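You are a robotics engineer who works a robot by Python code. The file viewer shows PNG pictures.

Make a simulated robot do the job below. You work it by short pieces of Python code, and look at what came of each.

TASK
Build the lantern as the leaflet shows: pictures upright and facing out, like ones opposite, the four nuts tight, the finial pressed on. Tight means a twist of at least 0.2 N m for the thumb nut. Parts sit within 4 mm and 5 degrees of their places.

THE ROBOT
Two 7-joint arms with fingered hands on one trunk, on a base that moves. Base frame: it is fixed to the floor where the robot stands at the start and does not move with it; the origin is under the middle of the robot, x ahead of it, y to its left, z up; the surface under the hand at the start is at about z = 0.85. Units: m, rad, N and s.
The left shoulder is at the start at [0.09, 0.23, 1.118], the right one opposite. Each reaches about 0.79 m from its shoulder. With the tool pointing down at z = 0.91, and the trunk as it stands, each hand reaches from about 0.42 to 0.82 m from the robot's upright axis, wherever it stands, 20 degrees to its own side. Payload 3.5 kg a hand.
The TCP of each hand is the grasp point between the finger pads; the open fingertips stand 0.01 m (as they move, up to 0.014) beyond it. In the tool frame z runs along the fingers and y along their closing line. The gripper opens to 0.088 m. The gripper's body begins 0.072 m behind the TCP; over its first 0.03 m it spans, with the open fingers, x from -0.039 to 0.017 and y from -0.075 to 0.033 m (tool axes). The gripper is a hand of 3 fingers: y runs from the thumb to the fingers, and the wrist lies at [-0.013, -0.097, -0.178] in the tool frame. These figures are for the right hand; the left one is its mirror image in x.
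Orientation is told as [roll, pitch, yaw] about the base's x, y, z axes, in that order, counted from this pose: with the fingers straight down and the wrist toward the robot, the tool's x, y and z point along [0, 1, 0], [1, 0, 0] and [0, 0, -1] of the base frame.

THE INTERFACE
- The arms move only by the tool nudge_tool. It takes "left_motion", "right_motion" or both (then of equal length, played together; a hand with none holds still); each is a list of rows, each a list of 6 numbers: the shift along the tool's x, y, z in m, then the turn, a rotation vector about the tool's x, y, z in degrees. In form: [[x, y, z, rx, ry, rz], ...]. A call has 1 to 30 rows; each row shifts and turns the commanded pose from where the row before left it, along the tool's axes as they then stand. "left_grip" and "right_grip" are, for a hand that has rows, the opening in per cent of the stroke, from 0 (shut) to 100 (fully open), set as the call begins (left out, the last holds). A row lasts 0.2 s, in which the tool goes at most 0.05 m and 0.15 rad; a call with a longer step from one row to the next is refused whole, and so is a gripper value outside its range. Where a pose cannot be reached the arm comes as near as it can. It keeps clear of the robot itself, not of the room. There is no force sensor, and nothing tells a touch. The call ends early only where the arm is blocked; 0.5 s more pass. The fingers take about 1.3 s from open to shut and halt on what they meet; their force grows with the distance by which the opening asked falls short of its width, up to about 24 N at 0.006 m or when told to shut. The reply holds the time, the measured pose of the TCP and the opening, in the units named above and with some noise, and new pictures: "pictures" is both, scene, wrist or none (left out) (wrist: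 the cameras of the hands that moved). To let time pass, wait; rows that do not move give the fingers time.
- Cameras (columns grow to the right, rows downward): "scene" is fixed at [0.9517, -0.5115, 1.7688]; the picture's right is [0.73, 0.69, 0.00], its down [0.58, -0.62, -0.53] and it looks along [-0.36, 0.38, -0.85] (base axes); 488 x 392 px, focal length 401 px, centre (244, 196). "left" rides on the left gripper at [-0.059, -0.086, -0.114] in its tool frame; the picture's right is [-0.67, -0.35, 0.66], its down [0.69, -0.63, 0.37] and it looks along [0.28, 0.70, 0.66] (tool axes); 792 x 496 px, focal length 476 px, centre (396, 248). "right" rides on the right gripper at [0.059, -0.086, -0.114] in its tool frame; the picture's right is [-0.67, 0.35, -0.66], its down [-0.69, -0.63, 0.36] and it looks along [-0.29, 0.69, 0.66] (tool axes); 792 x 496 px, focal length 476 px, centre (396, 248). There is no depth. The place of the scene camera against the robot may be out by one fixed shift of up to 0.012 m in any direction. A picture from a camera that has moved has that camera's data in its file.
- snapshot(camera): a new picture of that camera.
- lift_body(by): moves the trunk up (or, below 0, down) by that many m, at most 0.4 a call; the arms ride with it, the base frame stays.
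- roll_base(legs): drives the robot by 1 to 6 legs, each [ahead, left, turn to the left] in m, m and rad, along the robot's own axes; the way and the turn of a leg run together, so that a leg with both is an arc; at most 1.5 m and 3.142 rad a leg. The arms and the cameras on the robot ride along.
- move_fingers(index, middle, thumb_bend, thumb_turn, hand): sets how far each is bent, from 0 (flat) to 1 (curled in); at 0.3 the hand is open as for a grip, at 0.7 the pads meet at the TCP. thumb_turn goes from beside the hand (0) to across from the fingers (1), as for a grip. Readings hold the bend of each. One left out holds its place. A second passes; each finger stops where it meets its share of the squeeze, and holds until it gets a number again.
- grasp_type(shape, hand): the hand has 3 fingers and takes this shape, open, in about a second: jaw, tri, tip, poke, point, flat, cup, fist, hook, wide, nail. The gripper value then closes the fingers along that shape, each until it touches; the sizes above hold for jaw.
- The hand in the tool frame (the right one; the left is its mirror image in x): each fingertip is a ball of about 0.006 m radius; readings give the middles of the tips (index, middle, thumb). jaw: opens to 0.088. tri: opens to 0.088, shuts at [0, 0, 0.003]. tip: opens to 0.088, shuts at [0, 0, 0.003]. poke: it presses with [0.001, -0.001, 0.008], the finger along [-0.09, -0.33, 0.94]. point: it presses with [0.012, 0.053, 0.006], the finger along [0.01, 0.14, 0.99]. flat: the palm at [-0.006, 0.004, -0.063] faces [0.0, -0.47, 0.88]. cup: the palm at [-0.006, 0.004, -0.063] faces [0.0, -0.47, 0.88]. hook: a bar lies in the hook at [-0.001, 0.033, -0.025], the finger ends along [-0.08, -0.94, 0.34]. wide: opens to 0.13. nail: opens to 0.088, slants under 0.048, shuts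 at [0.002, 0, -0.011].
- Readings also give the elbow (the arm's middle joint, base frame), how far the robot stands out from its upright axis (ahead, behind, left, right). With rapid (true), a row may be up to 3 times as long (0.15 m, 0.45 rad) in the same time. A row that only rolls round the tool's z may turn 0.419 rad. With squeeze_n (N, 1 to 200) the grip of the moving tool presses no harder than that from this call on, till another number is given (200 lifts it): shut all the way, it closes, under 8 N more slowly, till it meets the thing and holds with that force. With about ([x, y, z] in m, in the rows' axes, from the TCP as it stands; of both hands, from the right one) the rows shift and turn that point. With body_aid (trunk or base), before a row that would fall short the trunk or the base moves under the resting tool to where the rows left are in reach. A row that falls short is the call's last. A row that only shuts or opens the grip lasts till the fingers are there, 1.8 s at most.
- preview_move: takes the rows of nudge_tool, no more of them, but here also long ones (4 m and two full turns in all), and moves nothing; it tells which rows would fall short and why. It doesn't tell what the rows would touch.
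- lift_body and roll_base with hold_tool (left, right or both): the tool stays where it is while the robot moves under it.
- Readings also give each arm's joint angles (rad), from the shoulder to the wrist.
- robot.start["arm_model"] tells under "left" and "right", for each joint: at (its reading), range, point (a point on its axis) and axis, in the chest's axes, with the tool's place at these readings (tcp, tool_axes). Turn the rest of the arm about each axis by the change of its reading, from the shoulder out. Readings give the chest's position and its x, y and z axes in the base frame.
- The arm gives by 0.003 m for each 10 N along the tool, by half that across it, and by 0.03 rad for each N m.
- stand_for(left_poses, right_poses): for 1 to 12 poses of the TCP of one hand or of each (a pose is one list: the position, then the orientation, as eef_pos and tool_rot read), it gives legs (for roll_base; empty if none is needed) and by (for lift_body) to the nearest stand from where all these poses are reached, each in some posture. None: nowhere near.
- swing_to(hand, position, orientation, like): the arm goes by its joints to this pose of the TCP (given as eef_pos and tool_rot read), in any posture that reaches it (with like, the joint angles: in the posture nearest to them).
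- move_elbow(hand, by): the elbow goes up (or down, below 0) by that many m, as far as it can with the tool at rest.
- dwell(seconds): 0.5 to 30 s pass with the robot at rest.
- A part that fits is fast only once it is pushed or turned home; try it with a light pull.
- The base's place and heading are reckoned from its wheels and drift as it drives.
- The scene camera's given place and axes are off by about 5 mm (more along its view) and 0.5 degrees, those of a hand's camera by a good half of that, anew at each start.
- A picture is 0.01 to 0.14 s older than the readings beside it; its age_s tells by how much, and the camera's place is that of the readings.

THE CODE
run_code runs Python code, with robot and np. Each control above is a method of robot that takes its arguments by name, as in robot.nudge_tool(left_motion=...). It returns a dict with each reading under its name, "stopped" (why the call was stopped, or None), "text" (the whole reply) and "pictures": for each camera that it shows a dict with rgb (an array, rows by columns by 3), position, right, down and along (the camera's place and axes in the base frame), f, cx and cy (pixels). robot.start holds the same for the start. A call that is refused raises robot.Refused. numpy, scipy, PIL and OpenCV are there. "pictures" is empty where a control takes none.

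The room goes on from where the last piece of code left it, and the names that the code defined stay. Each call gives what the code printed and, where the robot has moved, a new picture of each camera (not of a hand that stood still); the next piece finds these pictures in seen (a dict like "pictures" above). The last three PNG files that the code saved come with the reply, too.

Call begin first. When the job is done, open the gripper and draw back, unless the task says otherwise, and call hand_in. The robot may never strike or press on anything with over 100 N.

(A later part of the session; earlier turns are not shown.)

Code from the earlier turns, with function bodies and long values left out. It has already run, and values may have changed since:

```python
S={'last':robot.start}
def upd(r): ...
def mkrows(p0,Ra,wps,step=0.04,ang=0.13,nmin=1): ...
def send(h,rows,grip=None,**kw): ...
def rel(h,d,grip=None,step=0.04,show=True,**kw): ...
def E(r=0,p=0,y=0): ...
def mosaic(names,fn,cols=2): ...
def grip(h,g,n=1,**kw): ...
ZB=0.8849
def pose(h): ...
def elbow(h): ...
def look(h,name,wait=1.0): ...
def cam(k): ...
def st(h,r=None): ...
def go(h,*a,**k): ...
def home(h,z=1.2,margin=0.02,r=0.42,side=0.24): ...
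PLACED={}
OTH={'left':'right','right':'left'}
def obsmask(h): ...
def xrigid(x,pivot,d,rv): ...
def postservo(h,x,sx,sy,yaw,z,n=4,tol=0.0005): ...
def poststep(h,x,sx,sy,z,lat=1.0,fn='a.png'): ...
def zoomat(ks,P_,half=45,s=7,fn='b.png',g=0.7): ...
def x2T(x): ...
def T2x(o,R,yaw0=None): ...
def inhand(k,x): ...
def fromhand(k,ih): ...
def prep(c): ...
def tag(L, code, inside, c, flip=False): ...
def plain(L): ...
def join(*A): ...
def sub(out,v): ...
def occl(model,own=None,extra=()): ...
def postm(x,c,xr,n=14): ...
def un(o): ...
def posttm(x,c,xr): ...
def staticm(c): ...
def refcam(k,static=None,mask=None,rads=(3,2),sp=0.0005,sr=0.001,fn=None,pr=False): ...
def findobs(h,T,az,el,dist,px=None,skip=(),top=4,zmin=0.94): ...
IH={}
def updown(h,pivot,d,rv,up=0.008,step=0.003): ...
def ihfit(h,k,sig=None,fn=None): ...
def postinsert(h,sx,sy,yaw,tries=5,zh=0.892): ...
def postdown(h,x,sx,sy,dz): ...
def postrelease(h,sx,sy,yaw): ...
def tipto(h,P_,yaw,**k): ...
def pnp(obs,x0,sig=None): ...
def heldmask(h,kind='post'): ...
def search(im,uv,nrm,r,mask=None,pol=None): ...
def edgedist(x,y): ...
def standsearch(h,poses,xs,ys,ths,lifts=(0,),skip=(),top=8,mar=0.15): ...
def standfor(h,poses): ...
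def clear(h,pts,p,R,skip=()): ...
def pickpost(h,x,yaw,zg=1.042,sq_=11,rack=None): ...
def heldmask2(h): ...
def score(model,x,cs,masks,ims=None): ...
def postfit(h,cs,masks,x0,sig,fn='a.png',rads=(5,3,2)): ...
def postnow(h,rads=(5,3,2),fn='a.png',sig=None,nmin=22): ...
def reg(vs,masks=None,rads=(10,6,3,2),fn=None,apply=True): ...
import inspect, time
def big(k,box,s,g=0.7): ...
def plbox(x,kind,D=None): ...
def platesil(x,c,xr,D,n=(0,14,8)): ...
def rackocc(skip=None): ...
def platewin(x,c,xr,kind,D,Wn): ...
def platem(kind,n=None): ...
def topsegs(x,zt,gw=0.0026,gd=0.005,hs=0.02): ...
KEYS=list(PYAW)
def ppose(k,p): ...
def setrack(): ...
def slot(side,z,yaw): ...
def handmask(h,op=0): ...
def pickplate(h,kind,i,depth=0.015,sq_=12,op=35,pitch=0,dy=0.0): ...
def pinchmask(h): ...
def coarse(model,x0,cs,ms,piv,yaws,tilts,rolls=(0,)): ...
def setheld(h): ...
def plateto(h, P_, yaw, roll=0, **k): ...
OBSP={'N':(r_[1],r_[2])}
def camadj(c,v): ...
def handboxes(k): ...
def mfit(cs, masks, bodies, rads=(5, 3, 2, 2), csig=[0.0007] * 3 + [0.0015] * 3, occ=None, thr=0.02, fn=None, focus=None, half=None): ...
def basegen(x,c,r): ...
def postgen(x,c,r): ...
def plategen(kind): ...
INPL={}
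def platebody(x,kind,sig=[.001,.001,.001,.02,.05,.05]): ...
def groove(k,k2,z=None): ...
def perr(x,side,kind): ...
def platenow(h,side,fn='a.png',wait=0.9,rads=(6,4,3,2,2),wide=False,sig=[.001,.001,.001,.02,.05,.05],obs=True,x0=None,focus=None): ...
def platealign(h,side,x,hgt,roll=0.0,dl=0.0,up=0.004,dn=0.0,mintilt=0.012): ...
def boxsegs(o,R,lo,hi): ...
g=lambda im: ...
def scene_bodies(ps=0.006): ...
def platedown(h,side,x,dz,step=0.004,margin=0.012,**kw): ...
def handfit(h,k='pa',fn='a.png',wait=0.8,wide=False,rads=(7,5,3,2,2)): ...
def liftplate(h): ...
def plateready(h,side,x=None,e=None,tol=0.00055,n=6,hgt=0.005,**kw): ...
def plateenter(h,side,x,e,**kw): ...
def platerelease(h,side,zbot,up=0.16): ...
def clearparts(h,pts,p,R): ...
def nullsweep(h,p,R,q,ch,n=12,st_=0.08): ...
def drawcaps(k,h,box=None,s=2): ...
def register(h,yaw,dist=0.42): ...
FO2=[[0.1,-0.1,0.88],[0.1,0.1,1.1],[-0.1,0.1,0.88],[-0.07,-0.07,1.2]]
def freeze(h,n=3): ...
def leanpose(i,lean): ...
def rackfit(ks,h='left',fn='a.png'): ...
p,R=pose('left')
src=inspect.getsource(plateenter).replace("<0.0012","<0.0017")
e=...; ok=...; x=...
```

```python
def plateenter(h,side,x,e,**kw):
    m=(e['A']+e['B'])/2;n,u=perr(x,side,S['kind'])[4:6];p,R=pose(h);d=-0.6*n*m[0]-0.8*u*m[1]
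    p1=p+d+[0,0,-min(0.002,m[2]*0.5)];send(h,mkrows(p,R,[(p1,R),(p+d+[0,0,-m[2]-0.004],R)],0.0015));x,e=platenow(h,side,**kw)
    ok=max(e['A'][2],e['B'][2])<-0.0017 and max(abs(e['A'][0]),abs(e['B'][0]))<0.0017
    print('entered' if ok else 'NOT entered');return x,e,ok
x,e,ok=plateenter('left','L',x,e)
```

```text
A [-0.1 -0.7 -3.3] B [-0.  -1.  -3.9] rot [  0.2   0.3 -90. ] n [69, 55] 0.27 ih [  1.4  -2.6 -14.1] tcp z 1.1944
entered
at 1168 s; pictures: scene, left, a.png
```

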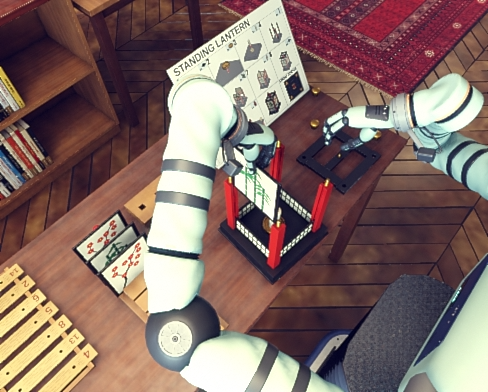

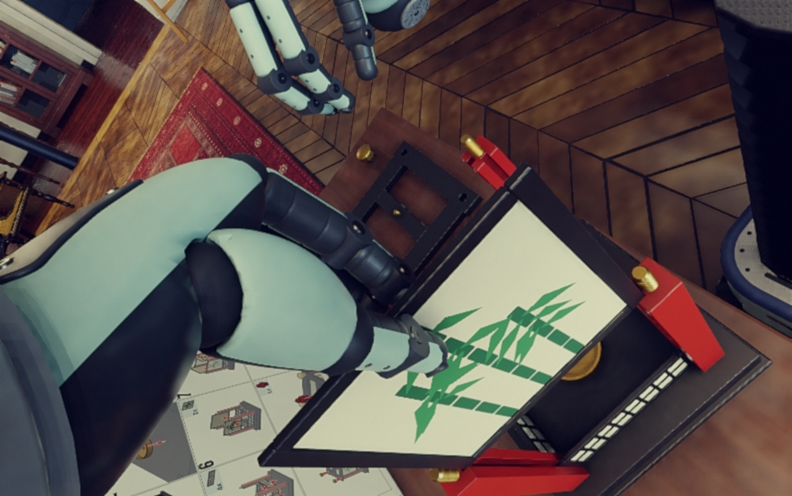

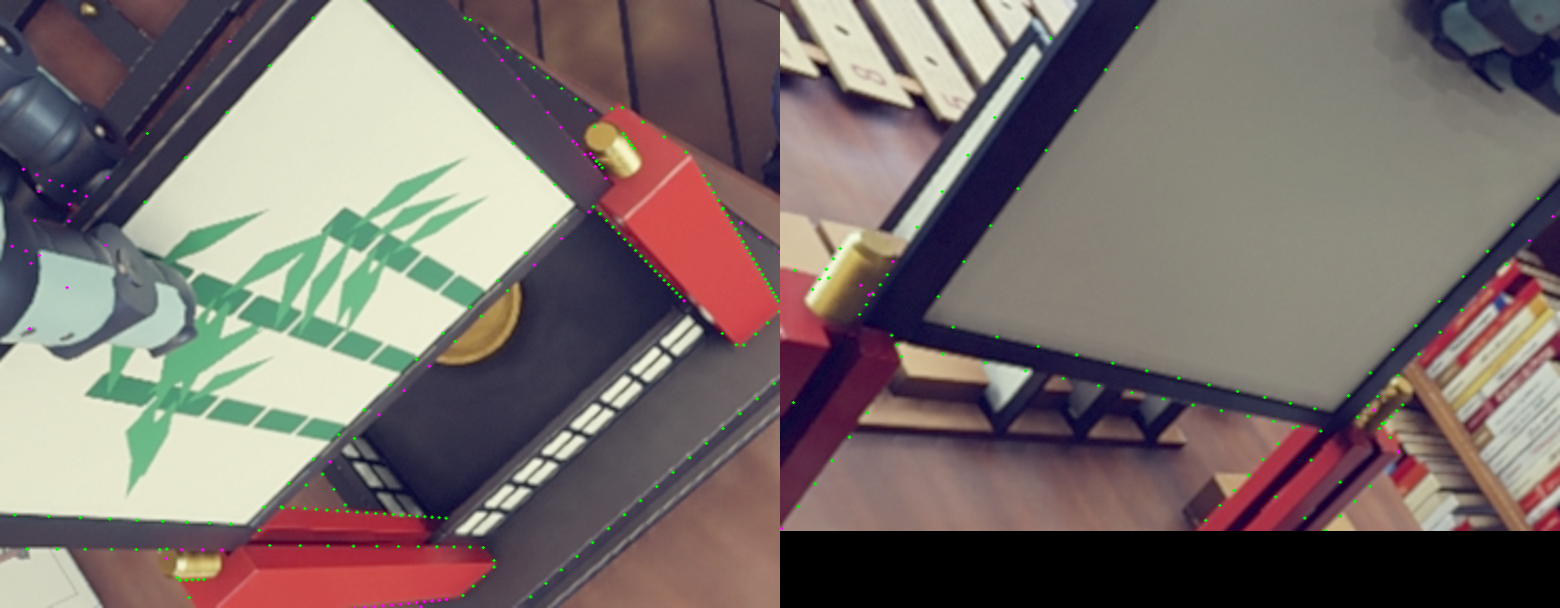

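```python
ZS=ZB+0.0498
def paneldown(h,side,x):
    x,e=platedown(h,side,x,-0.025,step=0.003,fn=None)
    assert max(e['A'][2],e['B'][2])<-0.02
    x,e=platedown(h,side,x,-0.045,fn=None)
    x,e=platedown(h,side,x,-0.045,fn=None)
    x,e=platedown(h,side,x,-(x[2]-0.138-ZS)-0.0012,step=0.003,focus=FO2)
    print('gap mm',(x[2]-0.138-ZS)*1000);return x,e
x,e=paneldown('left','L',x)
if x[2]-0.138-ZS<0.003: platerelease('left','L',ZS,0.06)
```

```text
A [ -0.   -0.9 -28.7] B [  0.4  -2.2 -28. ] rot [  0.3  -0.3 -90. ] n [64, 55] 0.23 ih [  1.2  -2.5 -14.1] tcp z 1.1701
   clear (0.115, 'palm', 'other') slip mm [-0.2  0.  -0. ] top [-0.0014  0.0693  1.1836]
  A [ -0.1  -0.6 -73.5] B [  1.3  -2.8 -73.6] rot [  0.3   0.  -89.9] n [58, 41] 0.21 ih [  1.3  -2.6 -14.1] tcp z 1.125
   clear (0.097, 'palm', 'lantern') slip mm [ 0.1 -0.   0. ] top [-0.0002  0.0695  1.1383]
  A [   0.2   -0.6 -117.8] B [   2.5   -4.2 -117.5] rot [  0.4  -0.1 -89.9] n [56, 35] 0.21 ih [  1.2  -2.4 -13.9] tcp z 1.0812
   clear (0.06, 'palm', 'lantern') slip mm [-0.1  0.1  0.2] top [-0.0005  0.0685  1.0942]
  A [  -1.1   -0.4 -139.3] B [  -0.2    0.2 -139.8] rot [ -0.2   0.2 -89.9] n [49, 27] 0.13 ih [  1.3  -3.1 -14.7] tcp z 1.0585
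   clear (0.045, 'palm', 'lantern') slip mm [ 0.1 -0.6 -0.8] top [0.0007 0.0709 1.0724]
gap mm -0.3046495336025412
left t 1182.6 p [-0.0007  0.0699  1.0581] rpy [ -1.9   4.6 -95.9] w 0.0189 q [ 1.4   0.63 -0.91  1.48  2.31 -1.71 -0.18] stop None
left t 1184.9 p [-0.001   0.0687  1.1502] rpy [ -1.9   4.6 -95.8] w 0.0182 q [ 1.59  0.66 -0.9   1.4   2.51 -1.83 -0.09] stop None
   moved mm [ 1.2  0.4 63. ]
at 1185 s; pictures: scene, left, a.png
```

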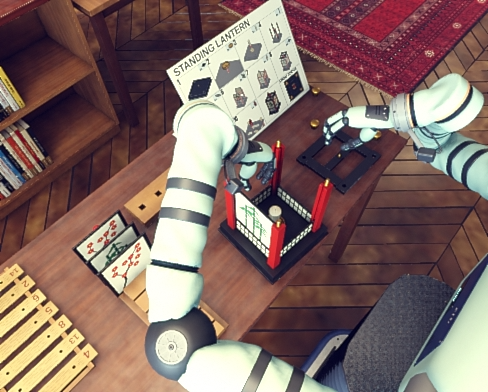

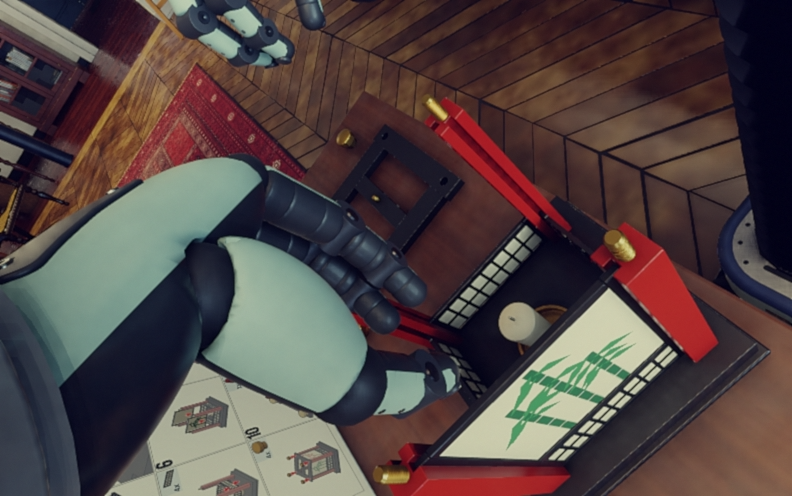

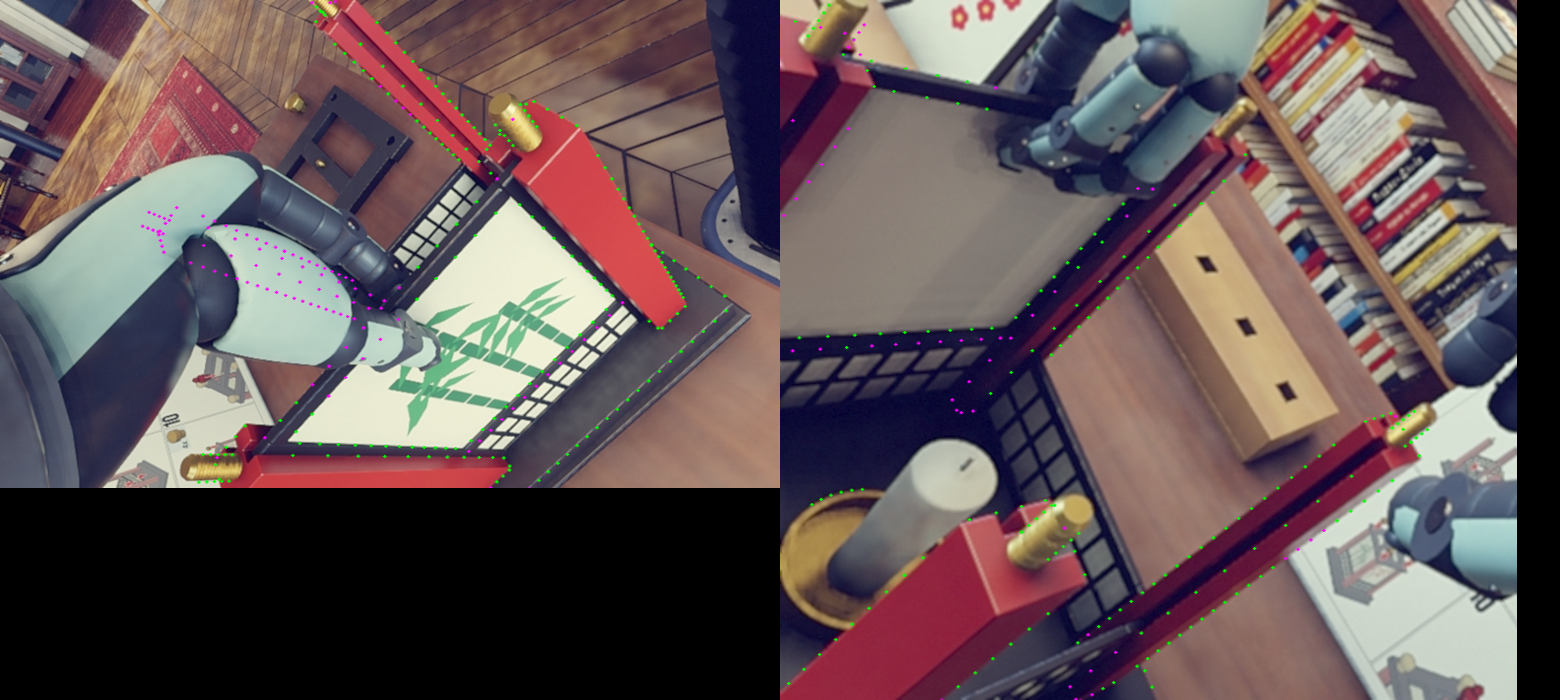

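```python
go('left',[-0.02,0.26,1.2],E(0,0,-50),show=False)
home('right',z=1.25,r=0.47);print(elbow('right'))
upd(robot.move_elbow(hand='right',by=0.12));st('right');print(elbow('right'))
res=findobs('left',[0.05,0.01,1.08],120,28,0.33,px=(640,170),top=5)
```

```text
right t 1189.3 p [ 0.0187 -0.1851  1.2497] rpy [-0.1 -0.3  6.7] w 0.0178 q [ 1.4   1.18 -0.44  1.95  2.27 -2.44  1.86] stop None
[-0.1511 -0.4222  1.2458]
right t 1190.8 p [ 0.0211 -0.185   1.2486] rpy [-0.1 -0.2  6.7] w 0.0178 q [ 2.09  1.49 -1.42  1.98  2.11 -1.66  1.47] stop None
[-0.2288 -0.4446  1.3607]
1.55 [0.021 0.21  1.149] [-20. -22. -31.] (640, 170) (0.199, 'palm', 'lantern') 0.123
1.55 [0.03  0.204 1.167] [ -6. -27. -44.] (640, 170) (0.201, 'palm', 'lantern') 0.126
1.53 [0.034 0.195 1.186] [  8. -29. -58.] (640, 170) (0.204, 'palm', 'lantern') 0.13
1.53 [0.008 0.213 1.133] [-31. -14. -21.] (640, 170) (0.198, 'palm', 'lantern') 0.122
1.5 [0.033 0.184 1.203] [ 23. -28. -72.] (640, 170) (0.209, 'palm', 'lantern') 0.137
at 1191 s; pictures: scene, right, left
```

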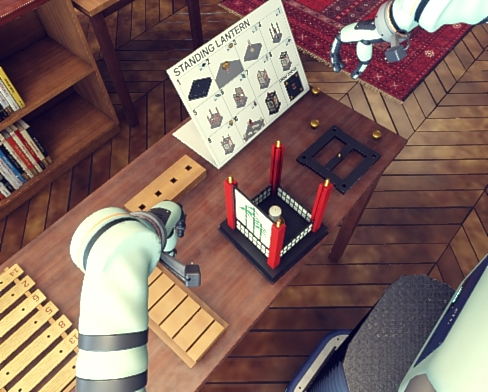

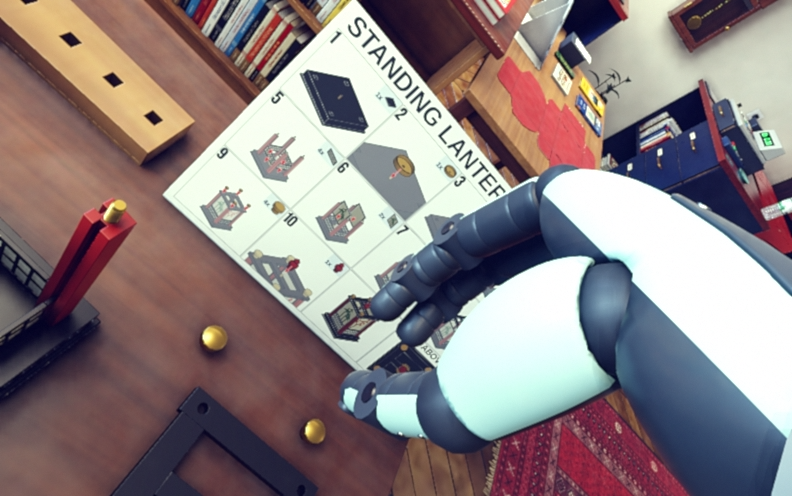

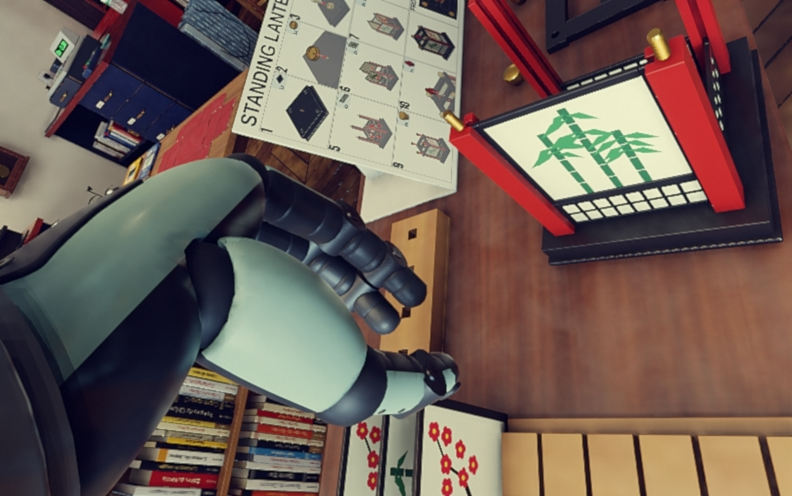

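```python
r_=res[0];go('left',r_[1]+[0,0.015,0],r_[2]);OBSP['F2']=(r_[1],r_[2])
go('right',[0,0.0725,1.19],E(0,0,88),grip=30,show=False)
go('right',[0,0.0725,1.105],E(0,0,88))
xL=np.array([0,0.07,1.0726,0,0,np.pi/2]);del INPL['Lp']
for k in KEYS: PLACED[k]=ppose(k,np.zeros(3))
def slotfit(h,x0,fn='a.png'):
    look(h,'pa',0.8);look(OTH[h],'pb',0);B=scene_bodies()+[platebody(x0,'p',[.001,.001,.0005,.005,.005,.01])]
    mfit([cam('pa'),cam('pb')],[handmask(h),obsmask(OTH[h])],B,rads=(6,4,3,2,2),occ=[[],handboxes('pa')],fn=fn,csig=[.001]*3+[.002]*3,focus=FO2)
    x=B[-1]['x'];dc=S['cacc'][:6];xr=xrigid(x,cam('pa')['position']+dc[:3],-dc[:3],-dc[3:]);ih=inhand('pa',xr)
    print('  plate',x[:3],np.degrees(x[3:]).round(1),B[-1]['n'],'in hand',(ih[0]*1000).round(1));return x,ih
xL,ih=slotfit('right',xL)
```

```text
left t 1192.3 p [0.0198 0.2271 1.1489] rpy [-20.  -21.9 -31.4] w 0.0181 q [ 1.02  1.28 -0.61  1.86  2.08 -0.92  0.32] stop None
   err mm [-1.3  1.7 -0.3] deg [-0.1  0.  -0. ] clear (0.211, 'palm', 'lantern')
right t 1198.0 p [-0.0008  0.0718  1.1036] rpy [ 0.   0.  87.9] w 0.0239 q [ 1.64  0.78 -1.17  1.63  2.17 -1.23  0.1 ] stop None
   err mm [-0.8 -0.7 -1.4] deg [ 0.   0.  -0.1] clear (0.08, 'palm', 'lantern')
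  plate [0.0001 0.0698 1.0726] [ 0.   0.1 90. ] [47, 39] in hand [-0.5 -2.7 30.9]
at 1199 s; pictures: scene, right, left, a.png
```

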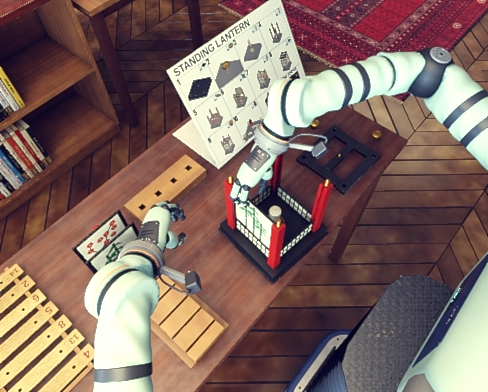

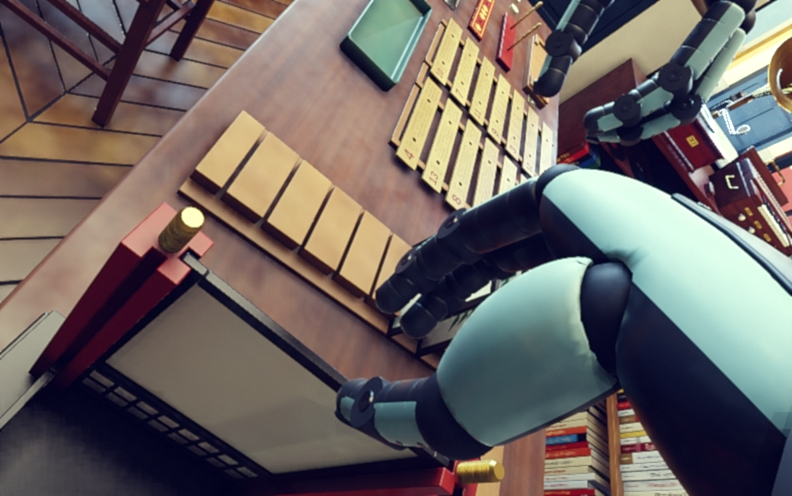

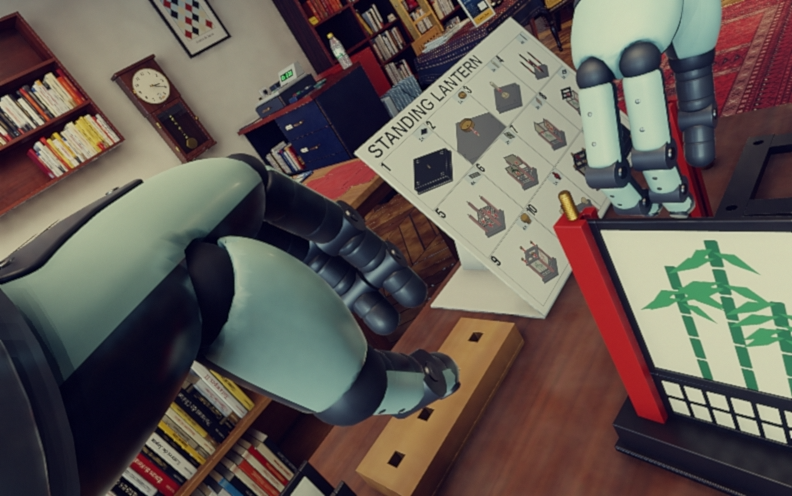

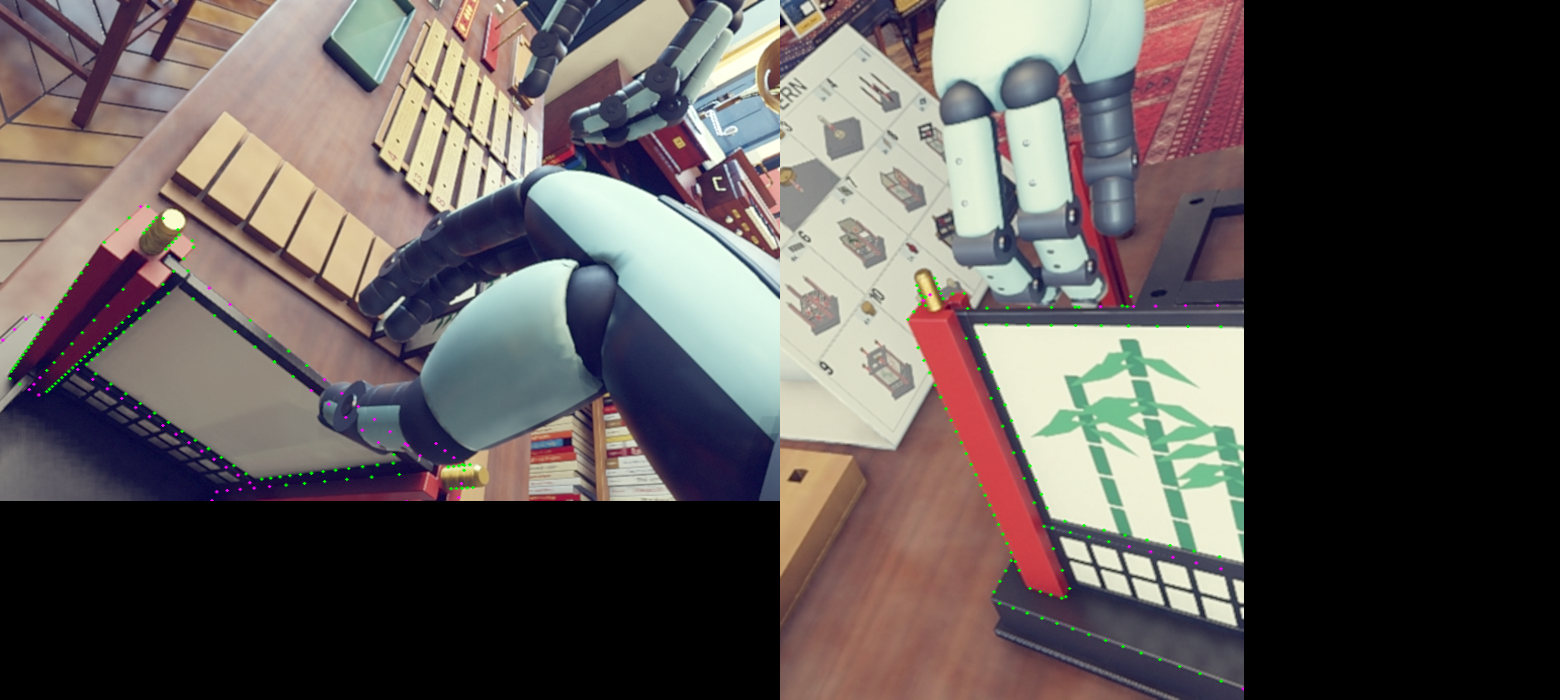

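```python
rel('right',[0,0,-0.0459],step=0.006,show=False)
xL,ih=slotfit('right',xL,fn=None)
grip('right',0,squeeze_n=6);upd(robot.dwell(seconds=0.8));IH['right']=ih;S['kind']='p'
x,e=platenow('right','L',fn=None)
x,e=platedown('right','L',x,0.025,focus=FO2)
mosaic([big('pb',[450,100,792,496],2.2)],'b.png',1)
```

```text
plate [0.0005 0.0699 1.0726] [ 0.   0.2 89.8] [39, 26] in hand [ -0.5  -3.9 -13.7]
right t 1203.2 p [-0.      0.0732  1.0592] rpy [ 0.   0.  87.9] w 0.0 q [ 1.55  0.76 -1.21  1.65  2.07 -1.15  0.07] stop None
  A [   0.    -0.1 -139.4] B [  -1.    -0.1 -139.3] rot [-0.9 -0.1 90.7] n [45, 31] 0.11 ih [ -0.5  -1.8 -14.9] tcp z 1.0595
  A [   0.3   -0.6 -114.9] B [  -1.2   -1.6 -113.2] rot [-0.7 -0.8 90.8] n [61, 27] 0.19 ih [ -0.4  -1.7 -14.3] tcp z 1.0837
   clear (0.063, 'palm', 'lantern') slip mm [0.1 0.2 0.6] top [-0.0014  0.0721  1.0979]
at 1208 s; pictures: scene, right, a.png, b.png
```

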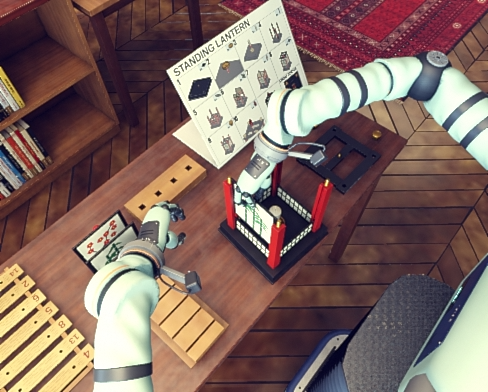

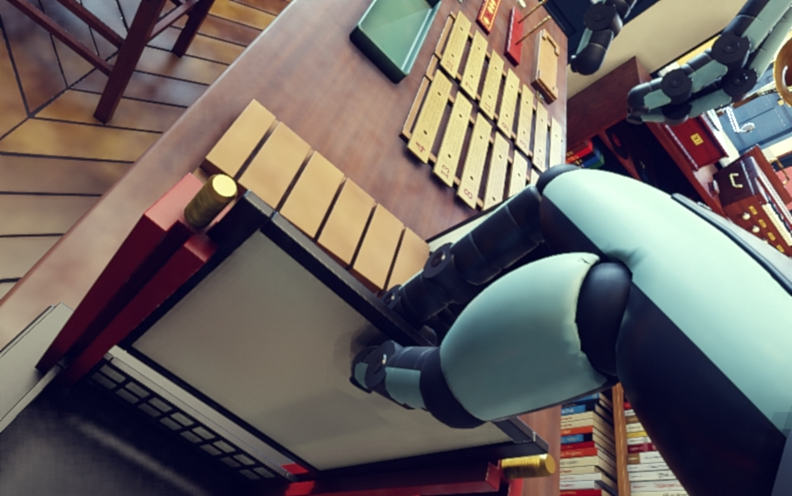

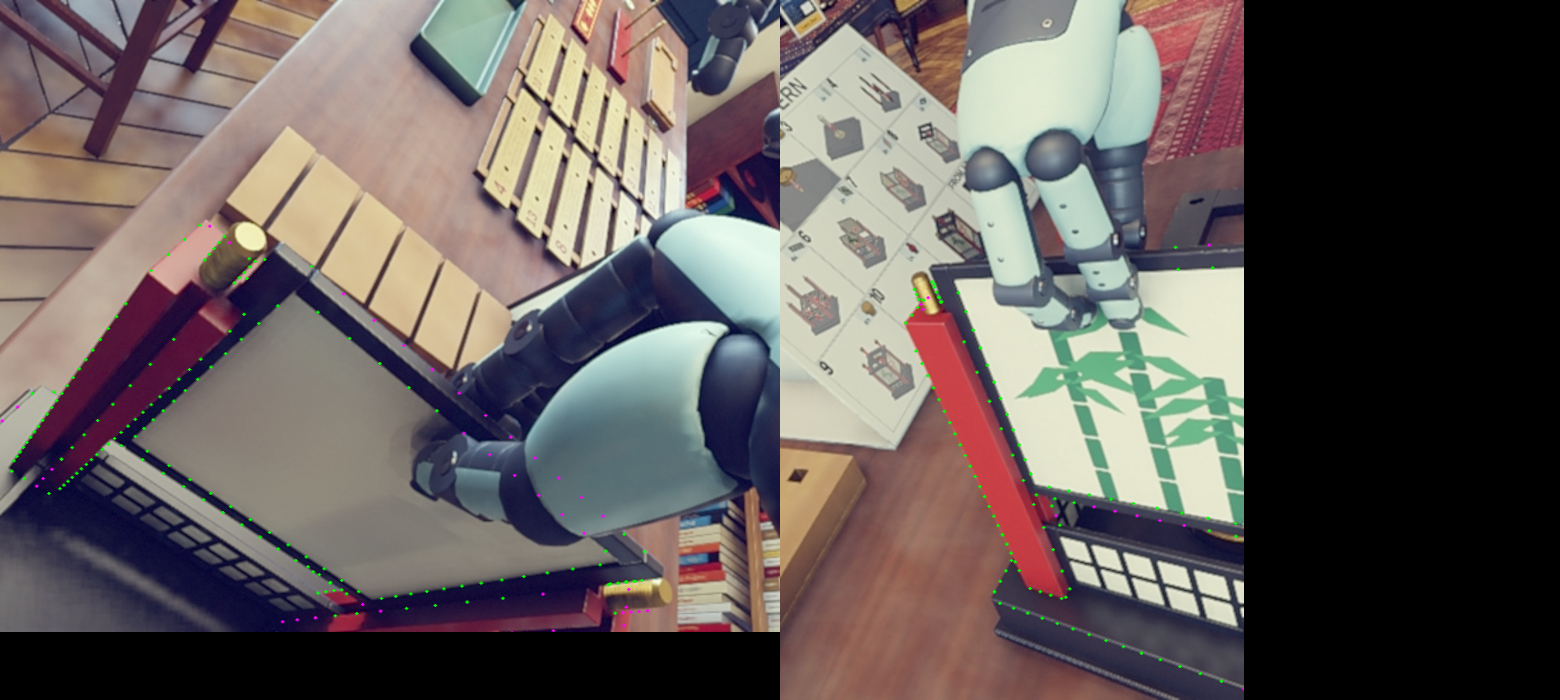

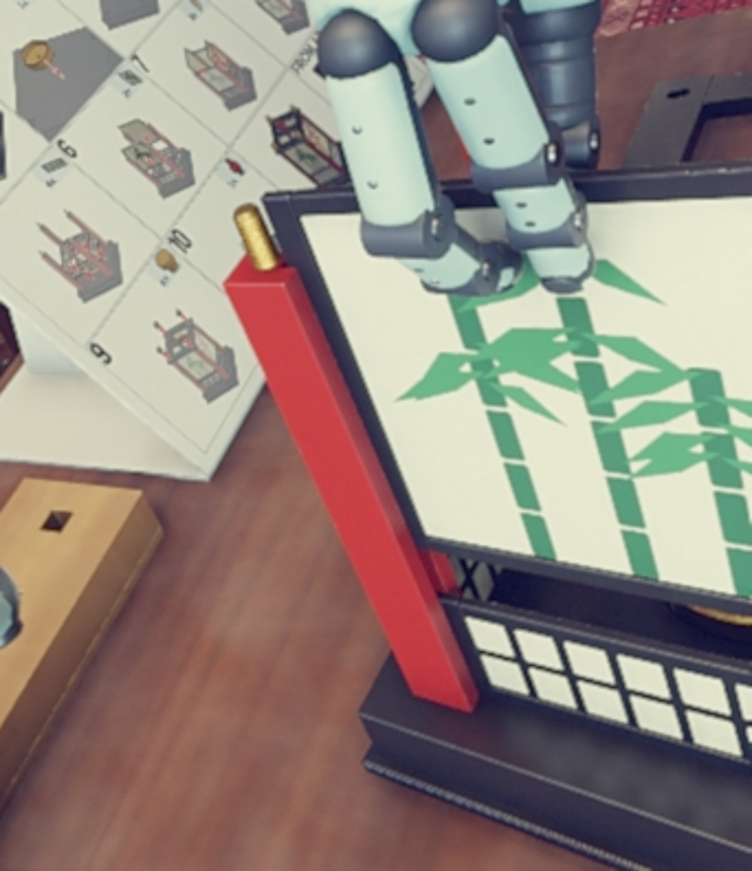

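```python
x,e=platedown('right','L',x,0.045,fn=None)
x,e=platedown('right','L',x,0.045,fn='b.png',focus=FO2)
rel('right',[0,0,0.03],step=0.003,show=False);rel('right',[0,0,0.04],step=0.006)
x=handfit('right',wide=True,fn=None)
x=freeze('right')
```

```text
A [  1.7   0.8 -67.5] B [ -0.6   0.6 -67.7] rot [-0.4  0.1 90.6] n [73, 33] 0.23 ih [ -0.6  -1.8 -14.6] tcp z 1.1296
   clear (0.081, 'palm', 'lantern') slip mm [-0.3 -0.2 -0.3] top [0.0006 0.0704 1.1443]
  A [  3.    1.1 -23.1] B [  0.3   0.5 -23. ] rot [-1.  -0.1 91.4] n [85, 42] 0.27 ih [ -0.1  -1.4 -14.1] tcp z 1.1745
   clear (0.118, 'palm', 'other') slip mm [0.6 0.4 0.4] top [0.0003 0.0703 1.1888]
right t 1219.2 p [0.0012 0.0723 1.2451] rpy [ 0.   0.  87.9] w 0.0 q [ 1.89  0.77 -1.1   1.41  2.48 -1.52  0.16] stop None
   moved mm [ 0.3  1.3 40.6]
  coarse [0.  1.5 0. ]
  in hand [ -0.1  -1.1 -14.2] rot [-2.5 -0.  91.6] [89] 0.22 [[0.0064, 0.0022, 0.004], [-0.0088, 0.0055, 0.003], [0.0008, -0.0081, 0.0029]]
  coarse [-10.5  -4.5   0. ]
  in hand [  1.4  -5.4 -14.1] rot [ 4.8 -5.5 83.7] [81] 0.2 [[0.0064, 0.0022, 0.004], [-0.0091, 0.0018, 0.002], [0.0018, -0.0112, 0.0034]]
  in hand [  1.3  -5.3 -14. ] rot [ 4.8 -5.6 83.7] [89] 0.24 [[0.0064, 0.0022, 0.004], [-0.0091, 0.0018, 0.002], [0.0018, -0.0112, 0.0034]]
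  in hand [  1.3  -5.3 -14. ] rot [ 4.8 -5.6 83.7] [89] 0.23 [[0.0064, 0.0022, 0.004], [-0.0091, 0.0018, 0.002], [0.0018, -0.0112, 0.0034]]
at 1223 s; pictures: scene, right, b.png, a.png
```

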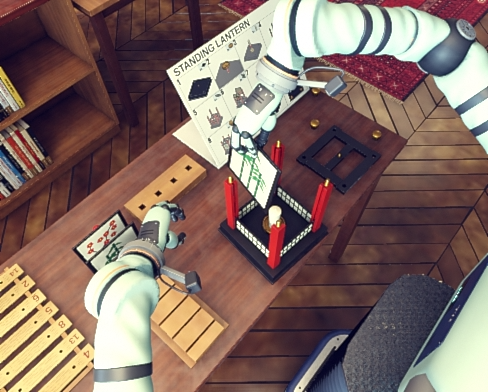

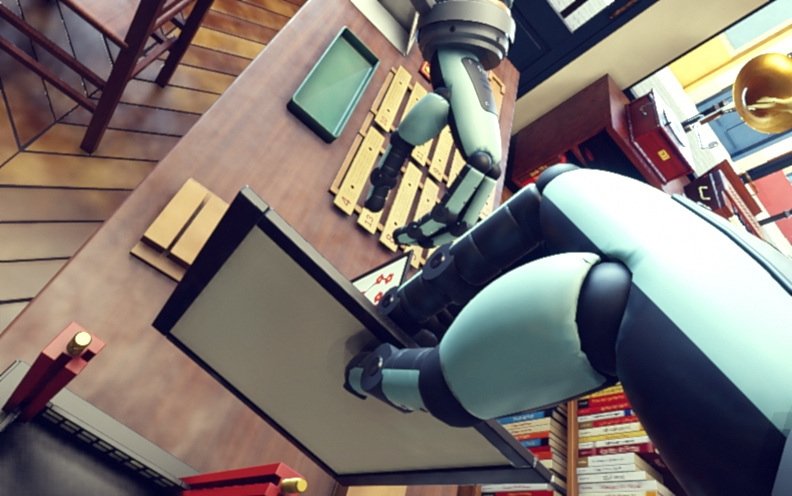

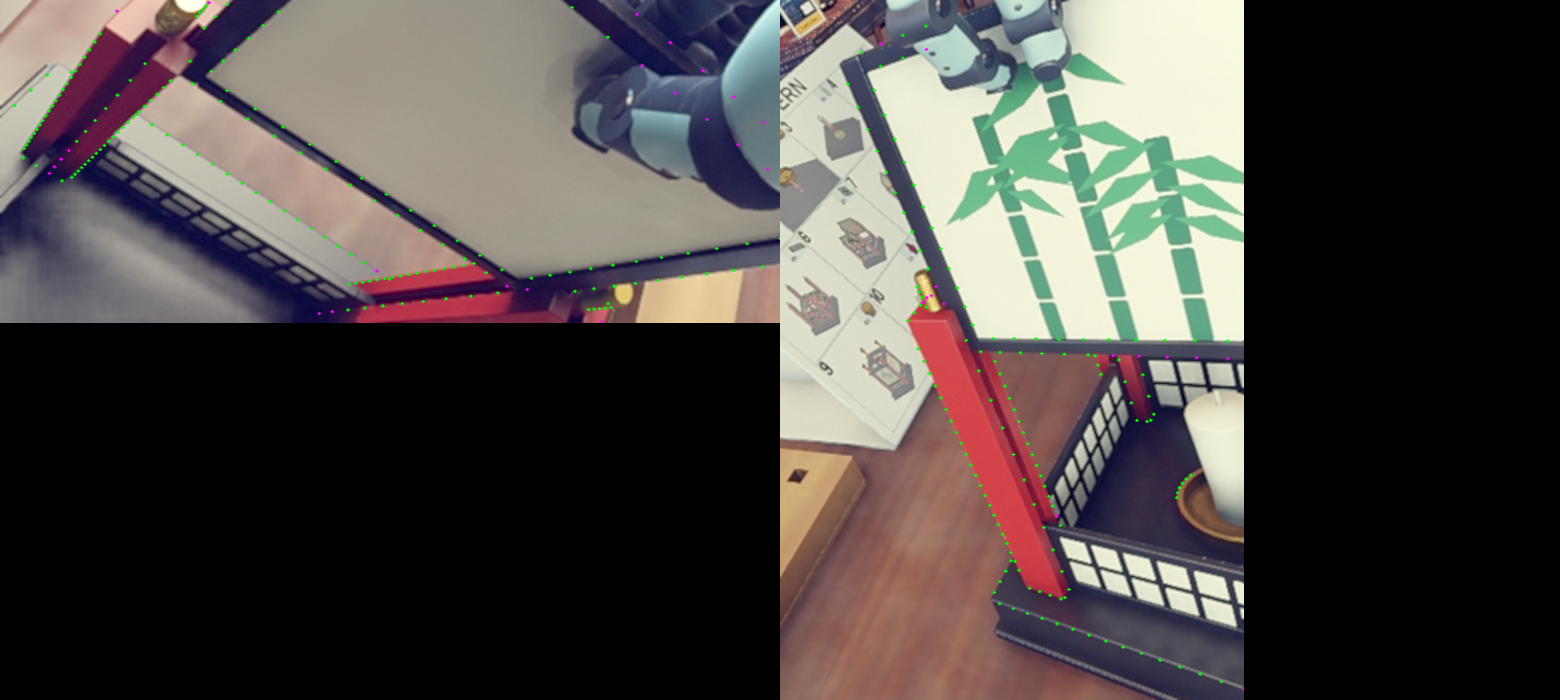

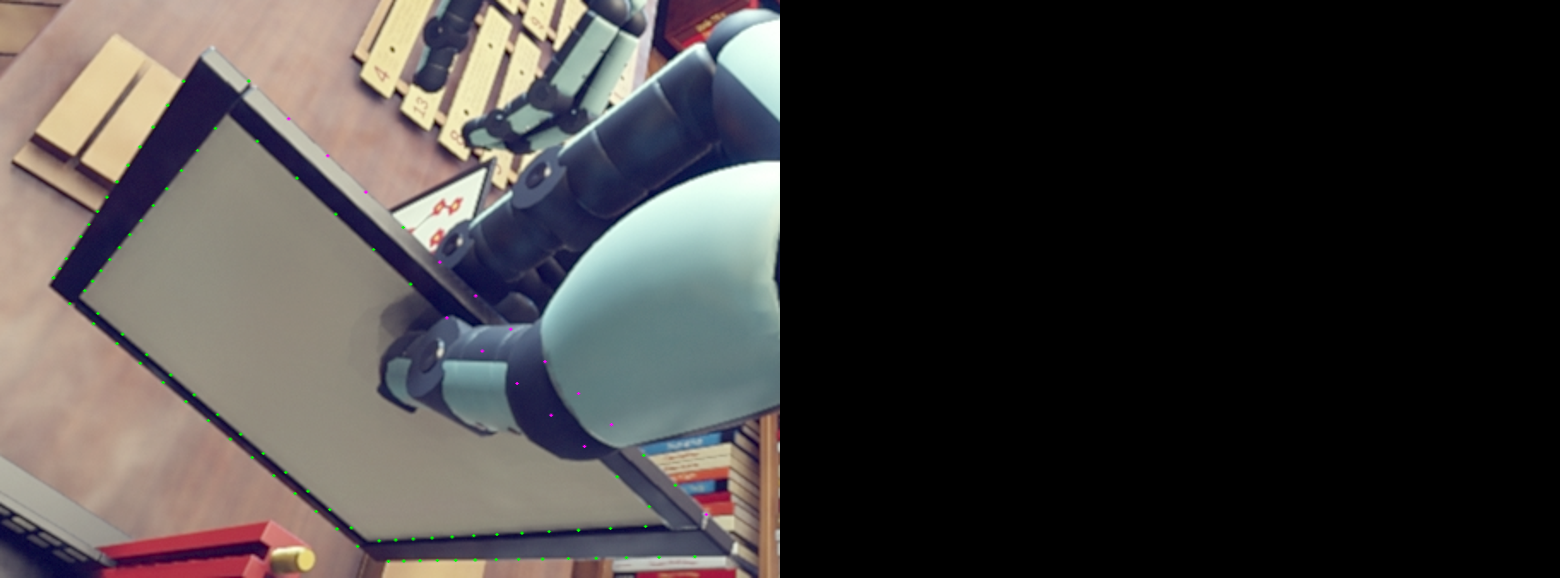

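```python
rel('right',[0,0,0.012],show=False)
plateto('right',[0.07,0,1.125],0,step=0.02,ang=0.06,margin=0.012)
for k in KEYS: PLACED[k]=ppose(k,np.zeros(3))
x=handfit('right',fn=None)
x,e,ok=plateready('right','F',n=6,fn='b.png')
if ok: x,e,ok=plateenter('right','F',x,e)
```

```text
right t 1231.3 p [0.0762 0.0009 1.2496] rpy [5.5 4.7 4.7] w 0.0 q [ 2.26  0.88 -1.66  1.48  2.2  -1.49  1.57] stop None
   err mm [2.2 0.6 1. ] deg [ 0.  -0.3  0.3] clear (0.03, 'held', 'lantern')
  in hand [  1.7  -5.3 -13.9] rot [-0.8 -0.  -1.1] [89] 0.17 [[0.0064, 0.0022, 0.004], [-0.0091, 0.0018, 0.002], [0.0006, -0.0107, 0.0035]]
  A [ 0.2 -0.2 52.4] B [ 1.7 -1.2 50.6] rot [-0.8  0.1 -0.9] n [89, 33] 0.24 ih [  1.7  -5.3 -14. ] tcp z 1.2489
  A [-2.1  1.5 23.4] B [-0.4 -0.5 22.7] rot [-0.3  0.2 -0.6] n [85, 44] 0.26 ih [  1.7  -5.2 -13.8] tcp z 1.2208
  A [-0.8  0.2  5.3] B [-1.2 -1.4  5.8] rot [0.2 0.3 0.2] n [85, 64] 0.3 ih [  1.7  -5.3 -13.9] tcp z 1.203
  A [0.1 0.3 4.6] B [-0.4 -1.1  4.1] rot [-0.2  0.7  0.2] n [84, 55] 0.28 ih [  1.7  -5.2 -13.9] tcp z 1.2018
  A [-0.1  0.7 -3.7] B [-0.6 -0.1 -4.4] rot [-0.3  0.7  0.1] n [84, 51] 0.28 ih [  1.7  -5.2 -13.8] tcp z 1.1935
entered
at 1245 s; pictures: scene, right, b.png, a.png
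```

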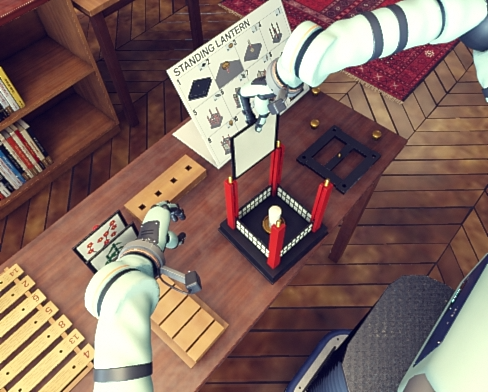

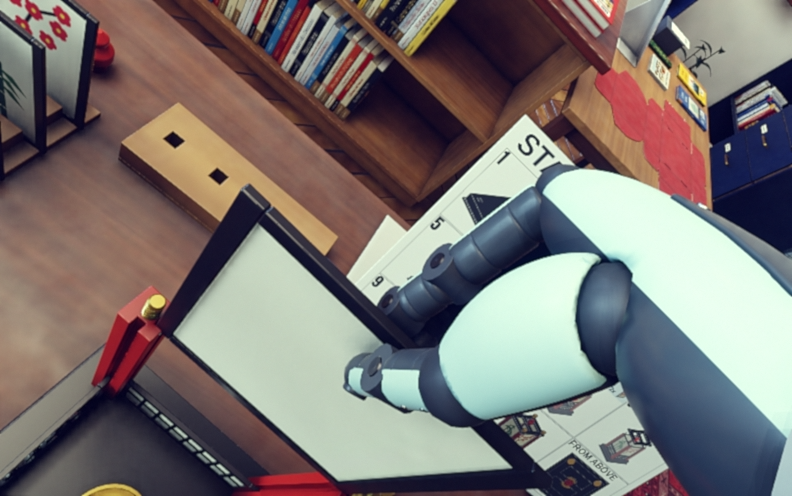

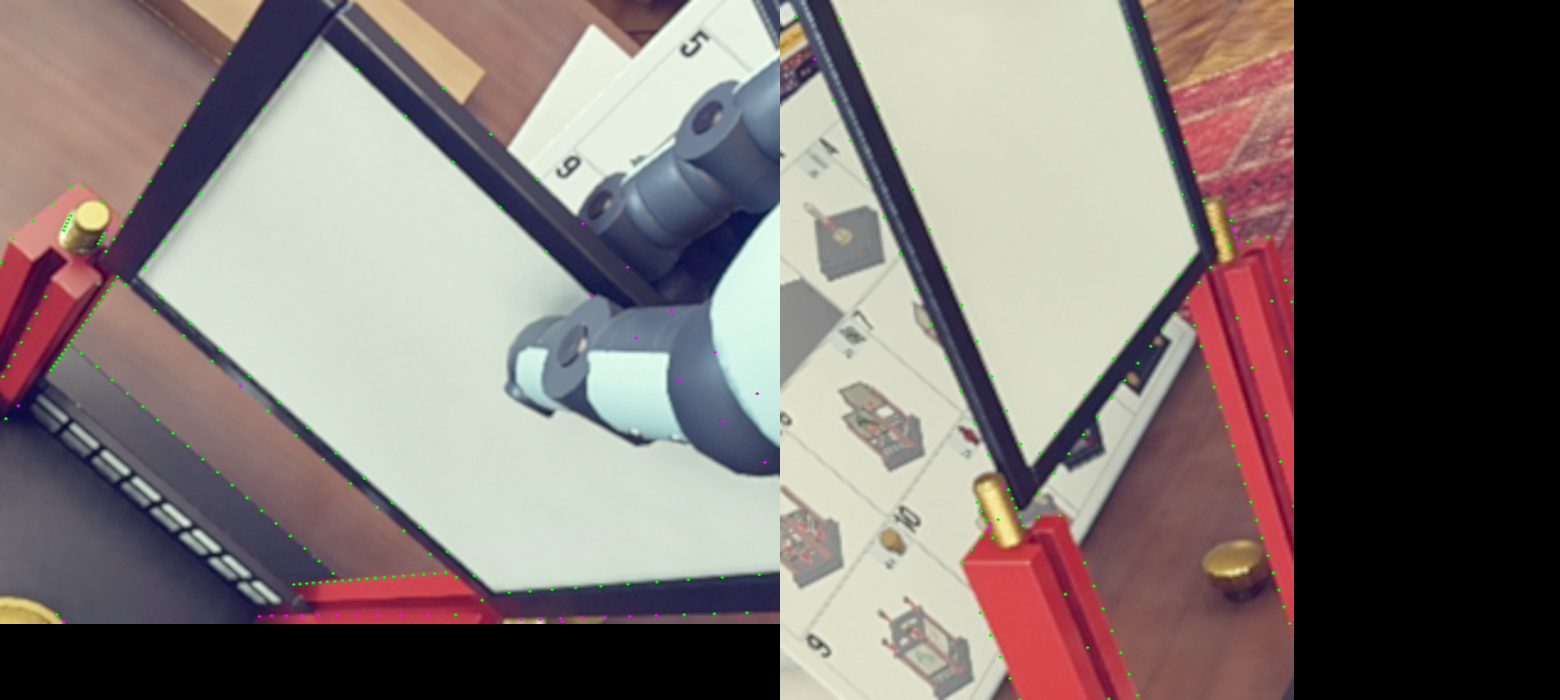

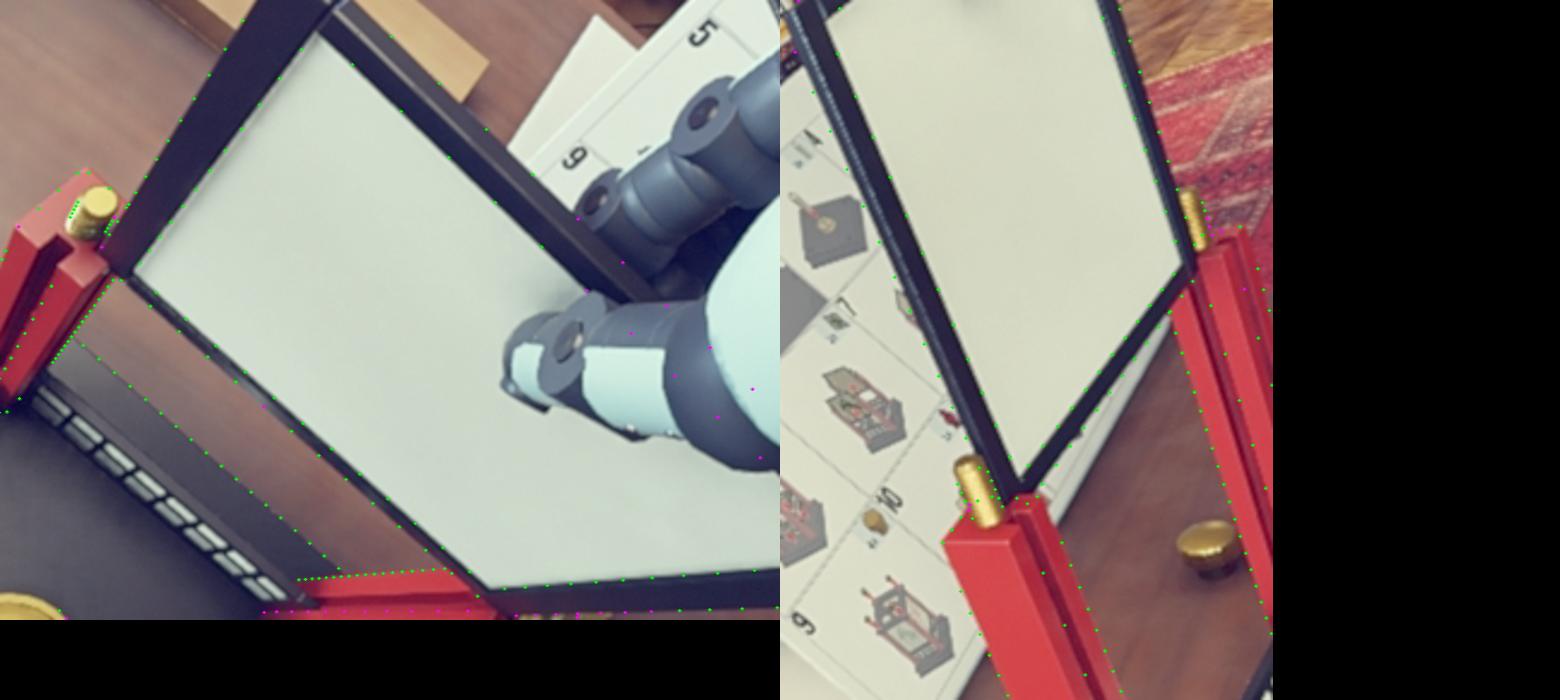

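```python
x,e=paneldown('right','F',x)
if x[2]-0.138-ZS<0.003: platerelease('right','F',ZS,0.08)
```

```text
A [  0.1   0.9 -29. ] B [ -0.4   1.1 -29.7] rot [-0.3  0.7 -0.1] n [79, 62] 0.3 ih [  1.8  -5.3 -13.9] tcp z 1.1678
   clear (0.134, 'palm', 'lantern') slip mm [ 0.  -0.1 -0.1] top [0.0715 0.0009 1.1825]
  A [ -0.4   0.3 -74.2] B [ -0.6   0.7 -75. ] rot [-0.4  0.2 -0.1] n [74, 61] 0.22 ih [  1.9  -5.5 -14. ] tcp z 1.1225
   clear (0.091, 'palm', 'lantern') slip mm [ 0.1 -0.3 -0. ] top [0.0702 0.0006 1.1373]
  A [  -1.     1.9 -118.5] B [  -0.6    0.8 -119.8] rot [-0.6  0.1 -0.2] n [58, 48] 0.19 ih [  2.   -5.5 -13.8] tcp z 1.0785
   clear (0.052, 'palm', 'lantern') slip mm [0.2 0.1 0.1] top [0.0693 0.0013 1.0927]
  A [  -0.8    1.  -139.1] B [  -0.8   -0.2 -138.7] rot [ 0.2  0.2 -0.1] n [53, 32] 0.16 ih [  1.9  -5.7 -14.6] tcp z 1.0577
   clear (0.038, 'palm', 'lantern') slip mm [-0.1 -0.2 -0.7] top [ 0.0698 -0.      1.073 ]
gap mm 0.3096602073149324
right t 1259.4 p [ 0.0759 -0.0001  1.0571] rpy [6.1 5.2 6.3] w 0.018 q [ 1.96  0.85 -1.77  1.74  1.67 -1.14  1.79] stop None
right t 1262.0 p [ 0.0757 -0.0014  1.1685] rpy [6.1 5.2 6.3] w 0.0179 q [ 2.12  0.91 -1.68  1.65  1.98 -1.32  1.64] stop None
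   moved mm [-0.7 -0.8 81. ]
at 1262 s; pictures: scene, right, a.png
```

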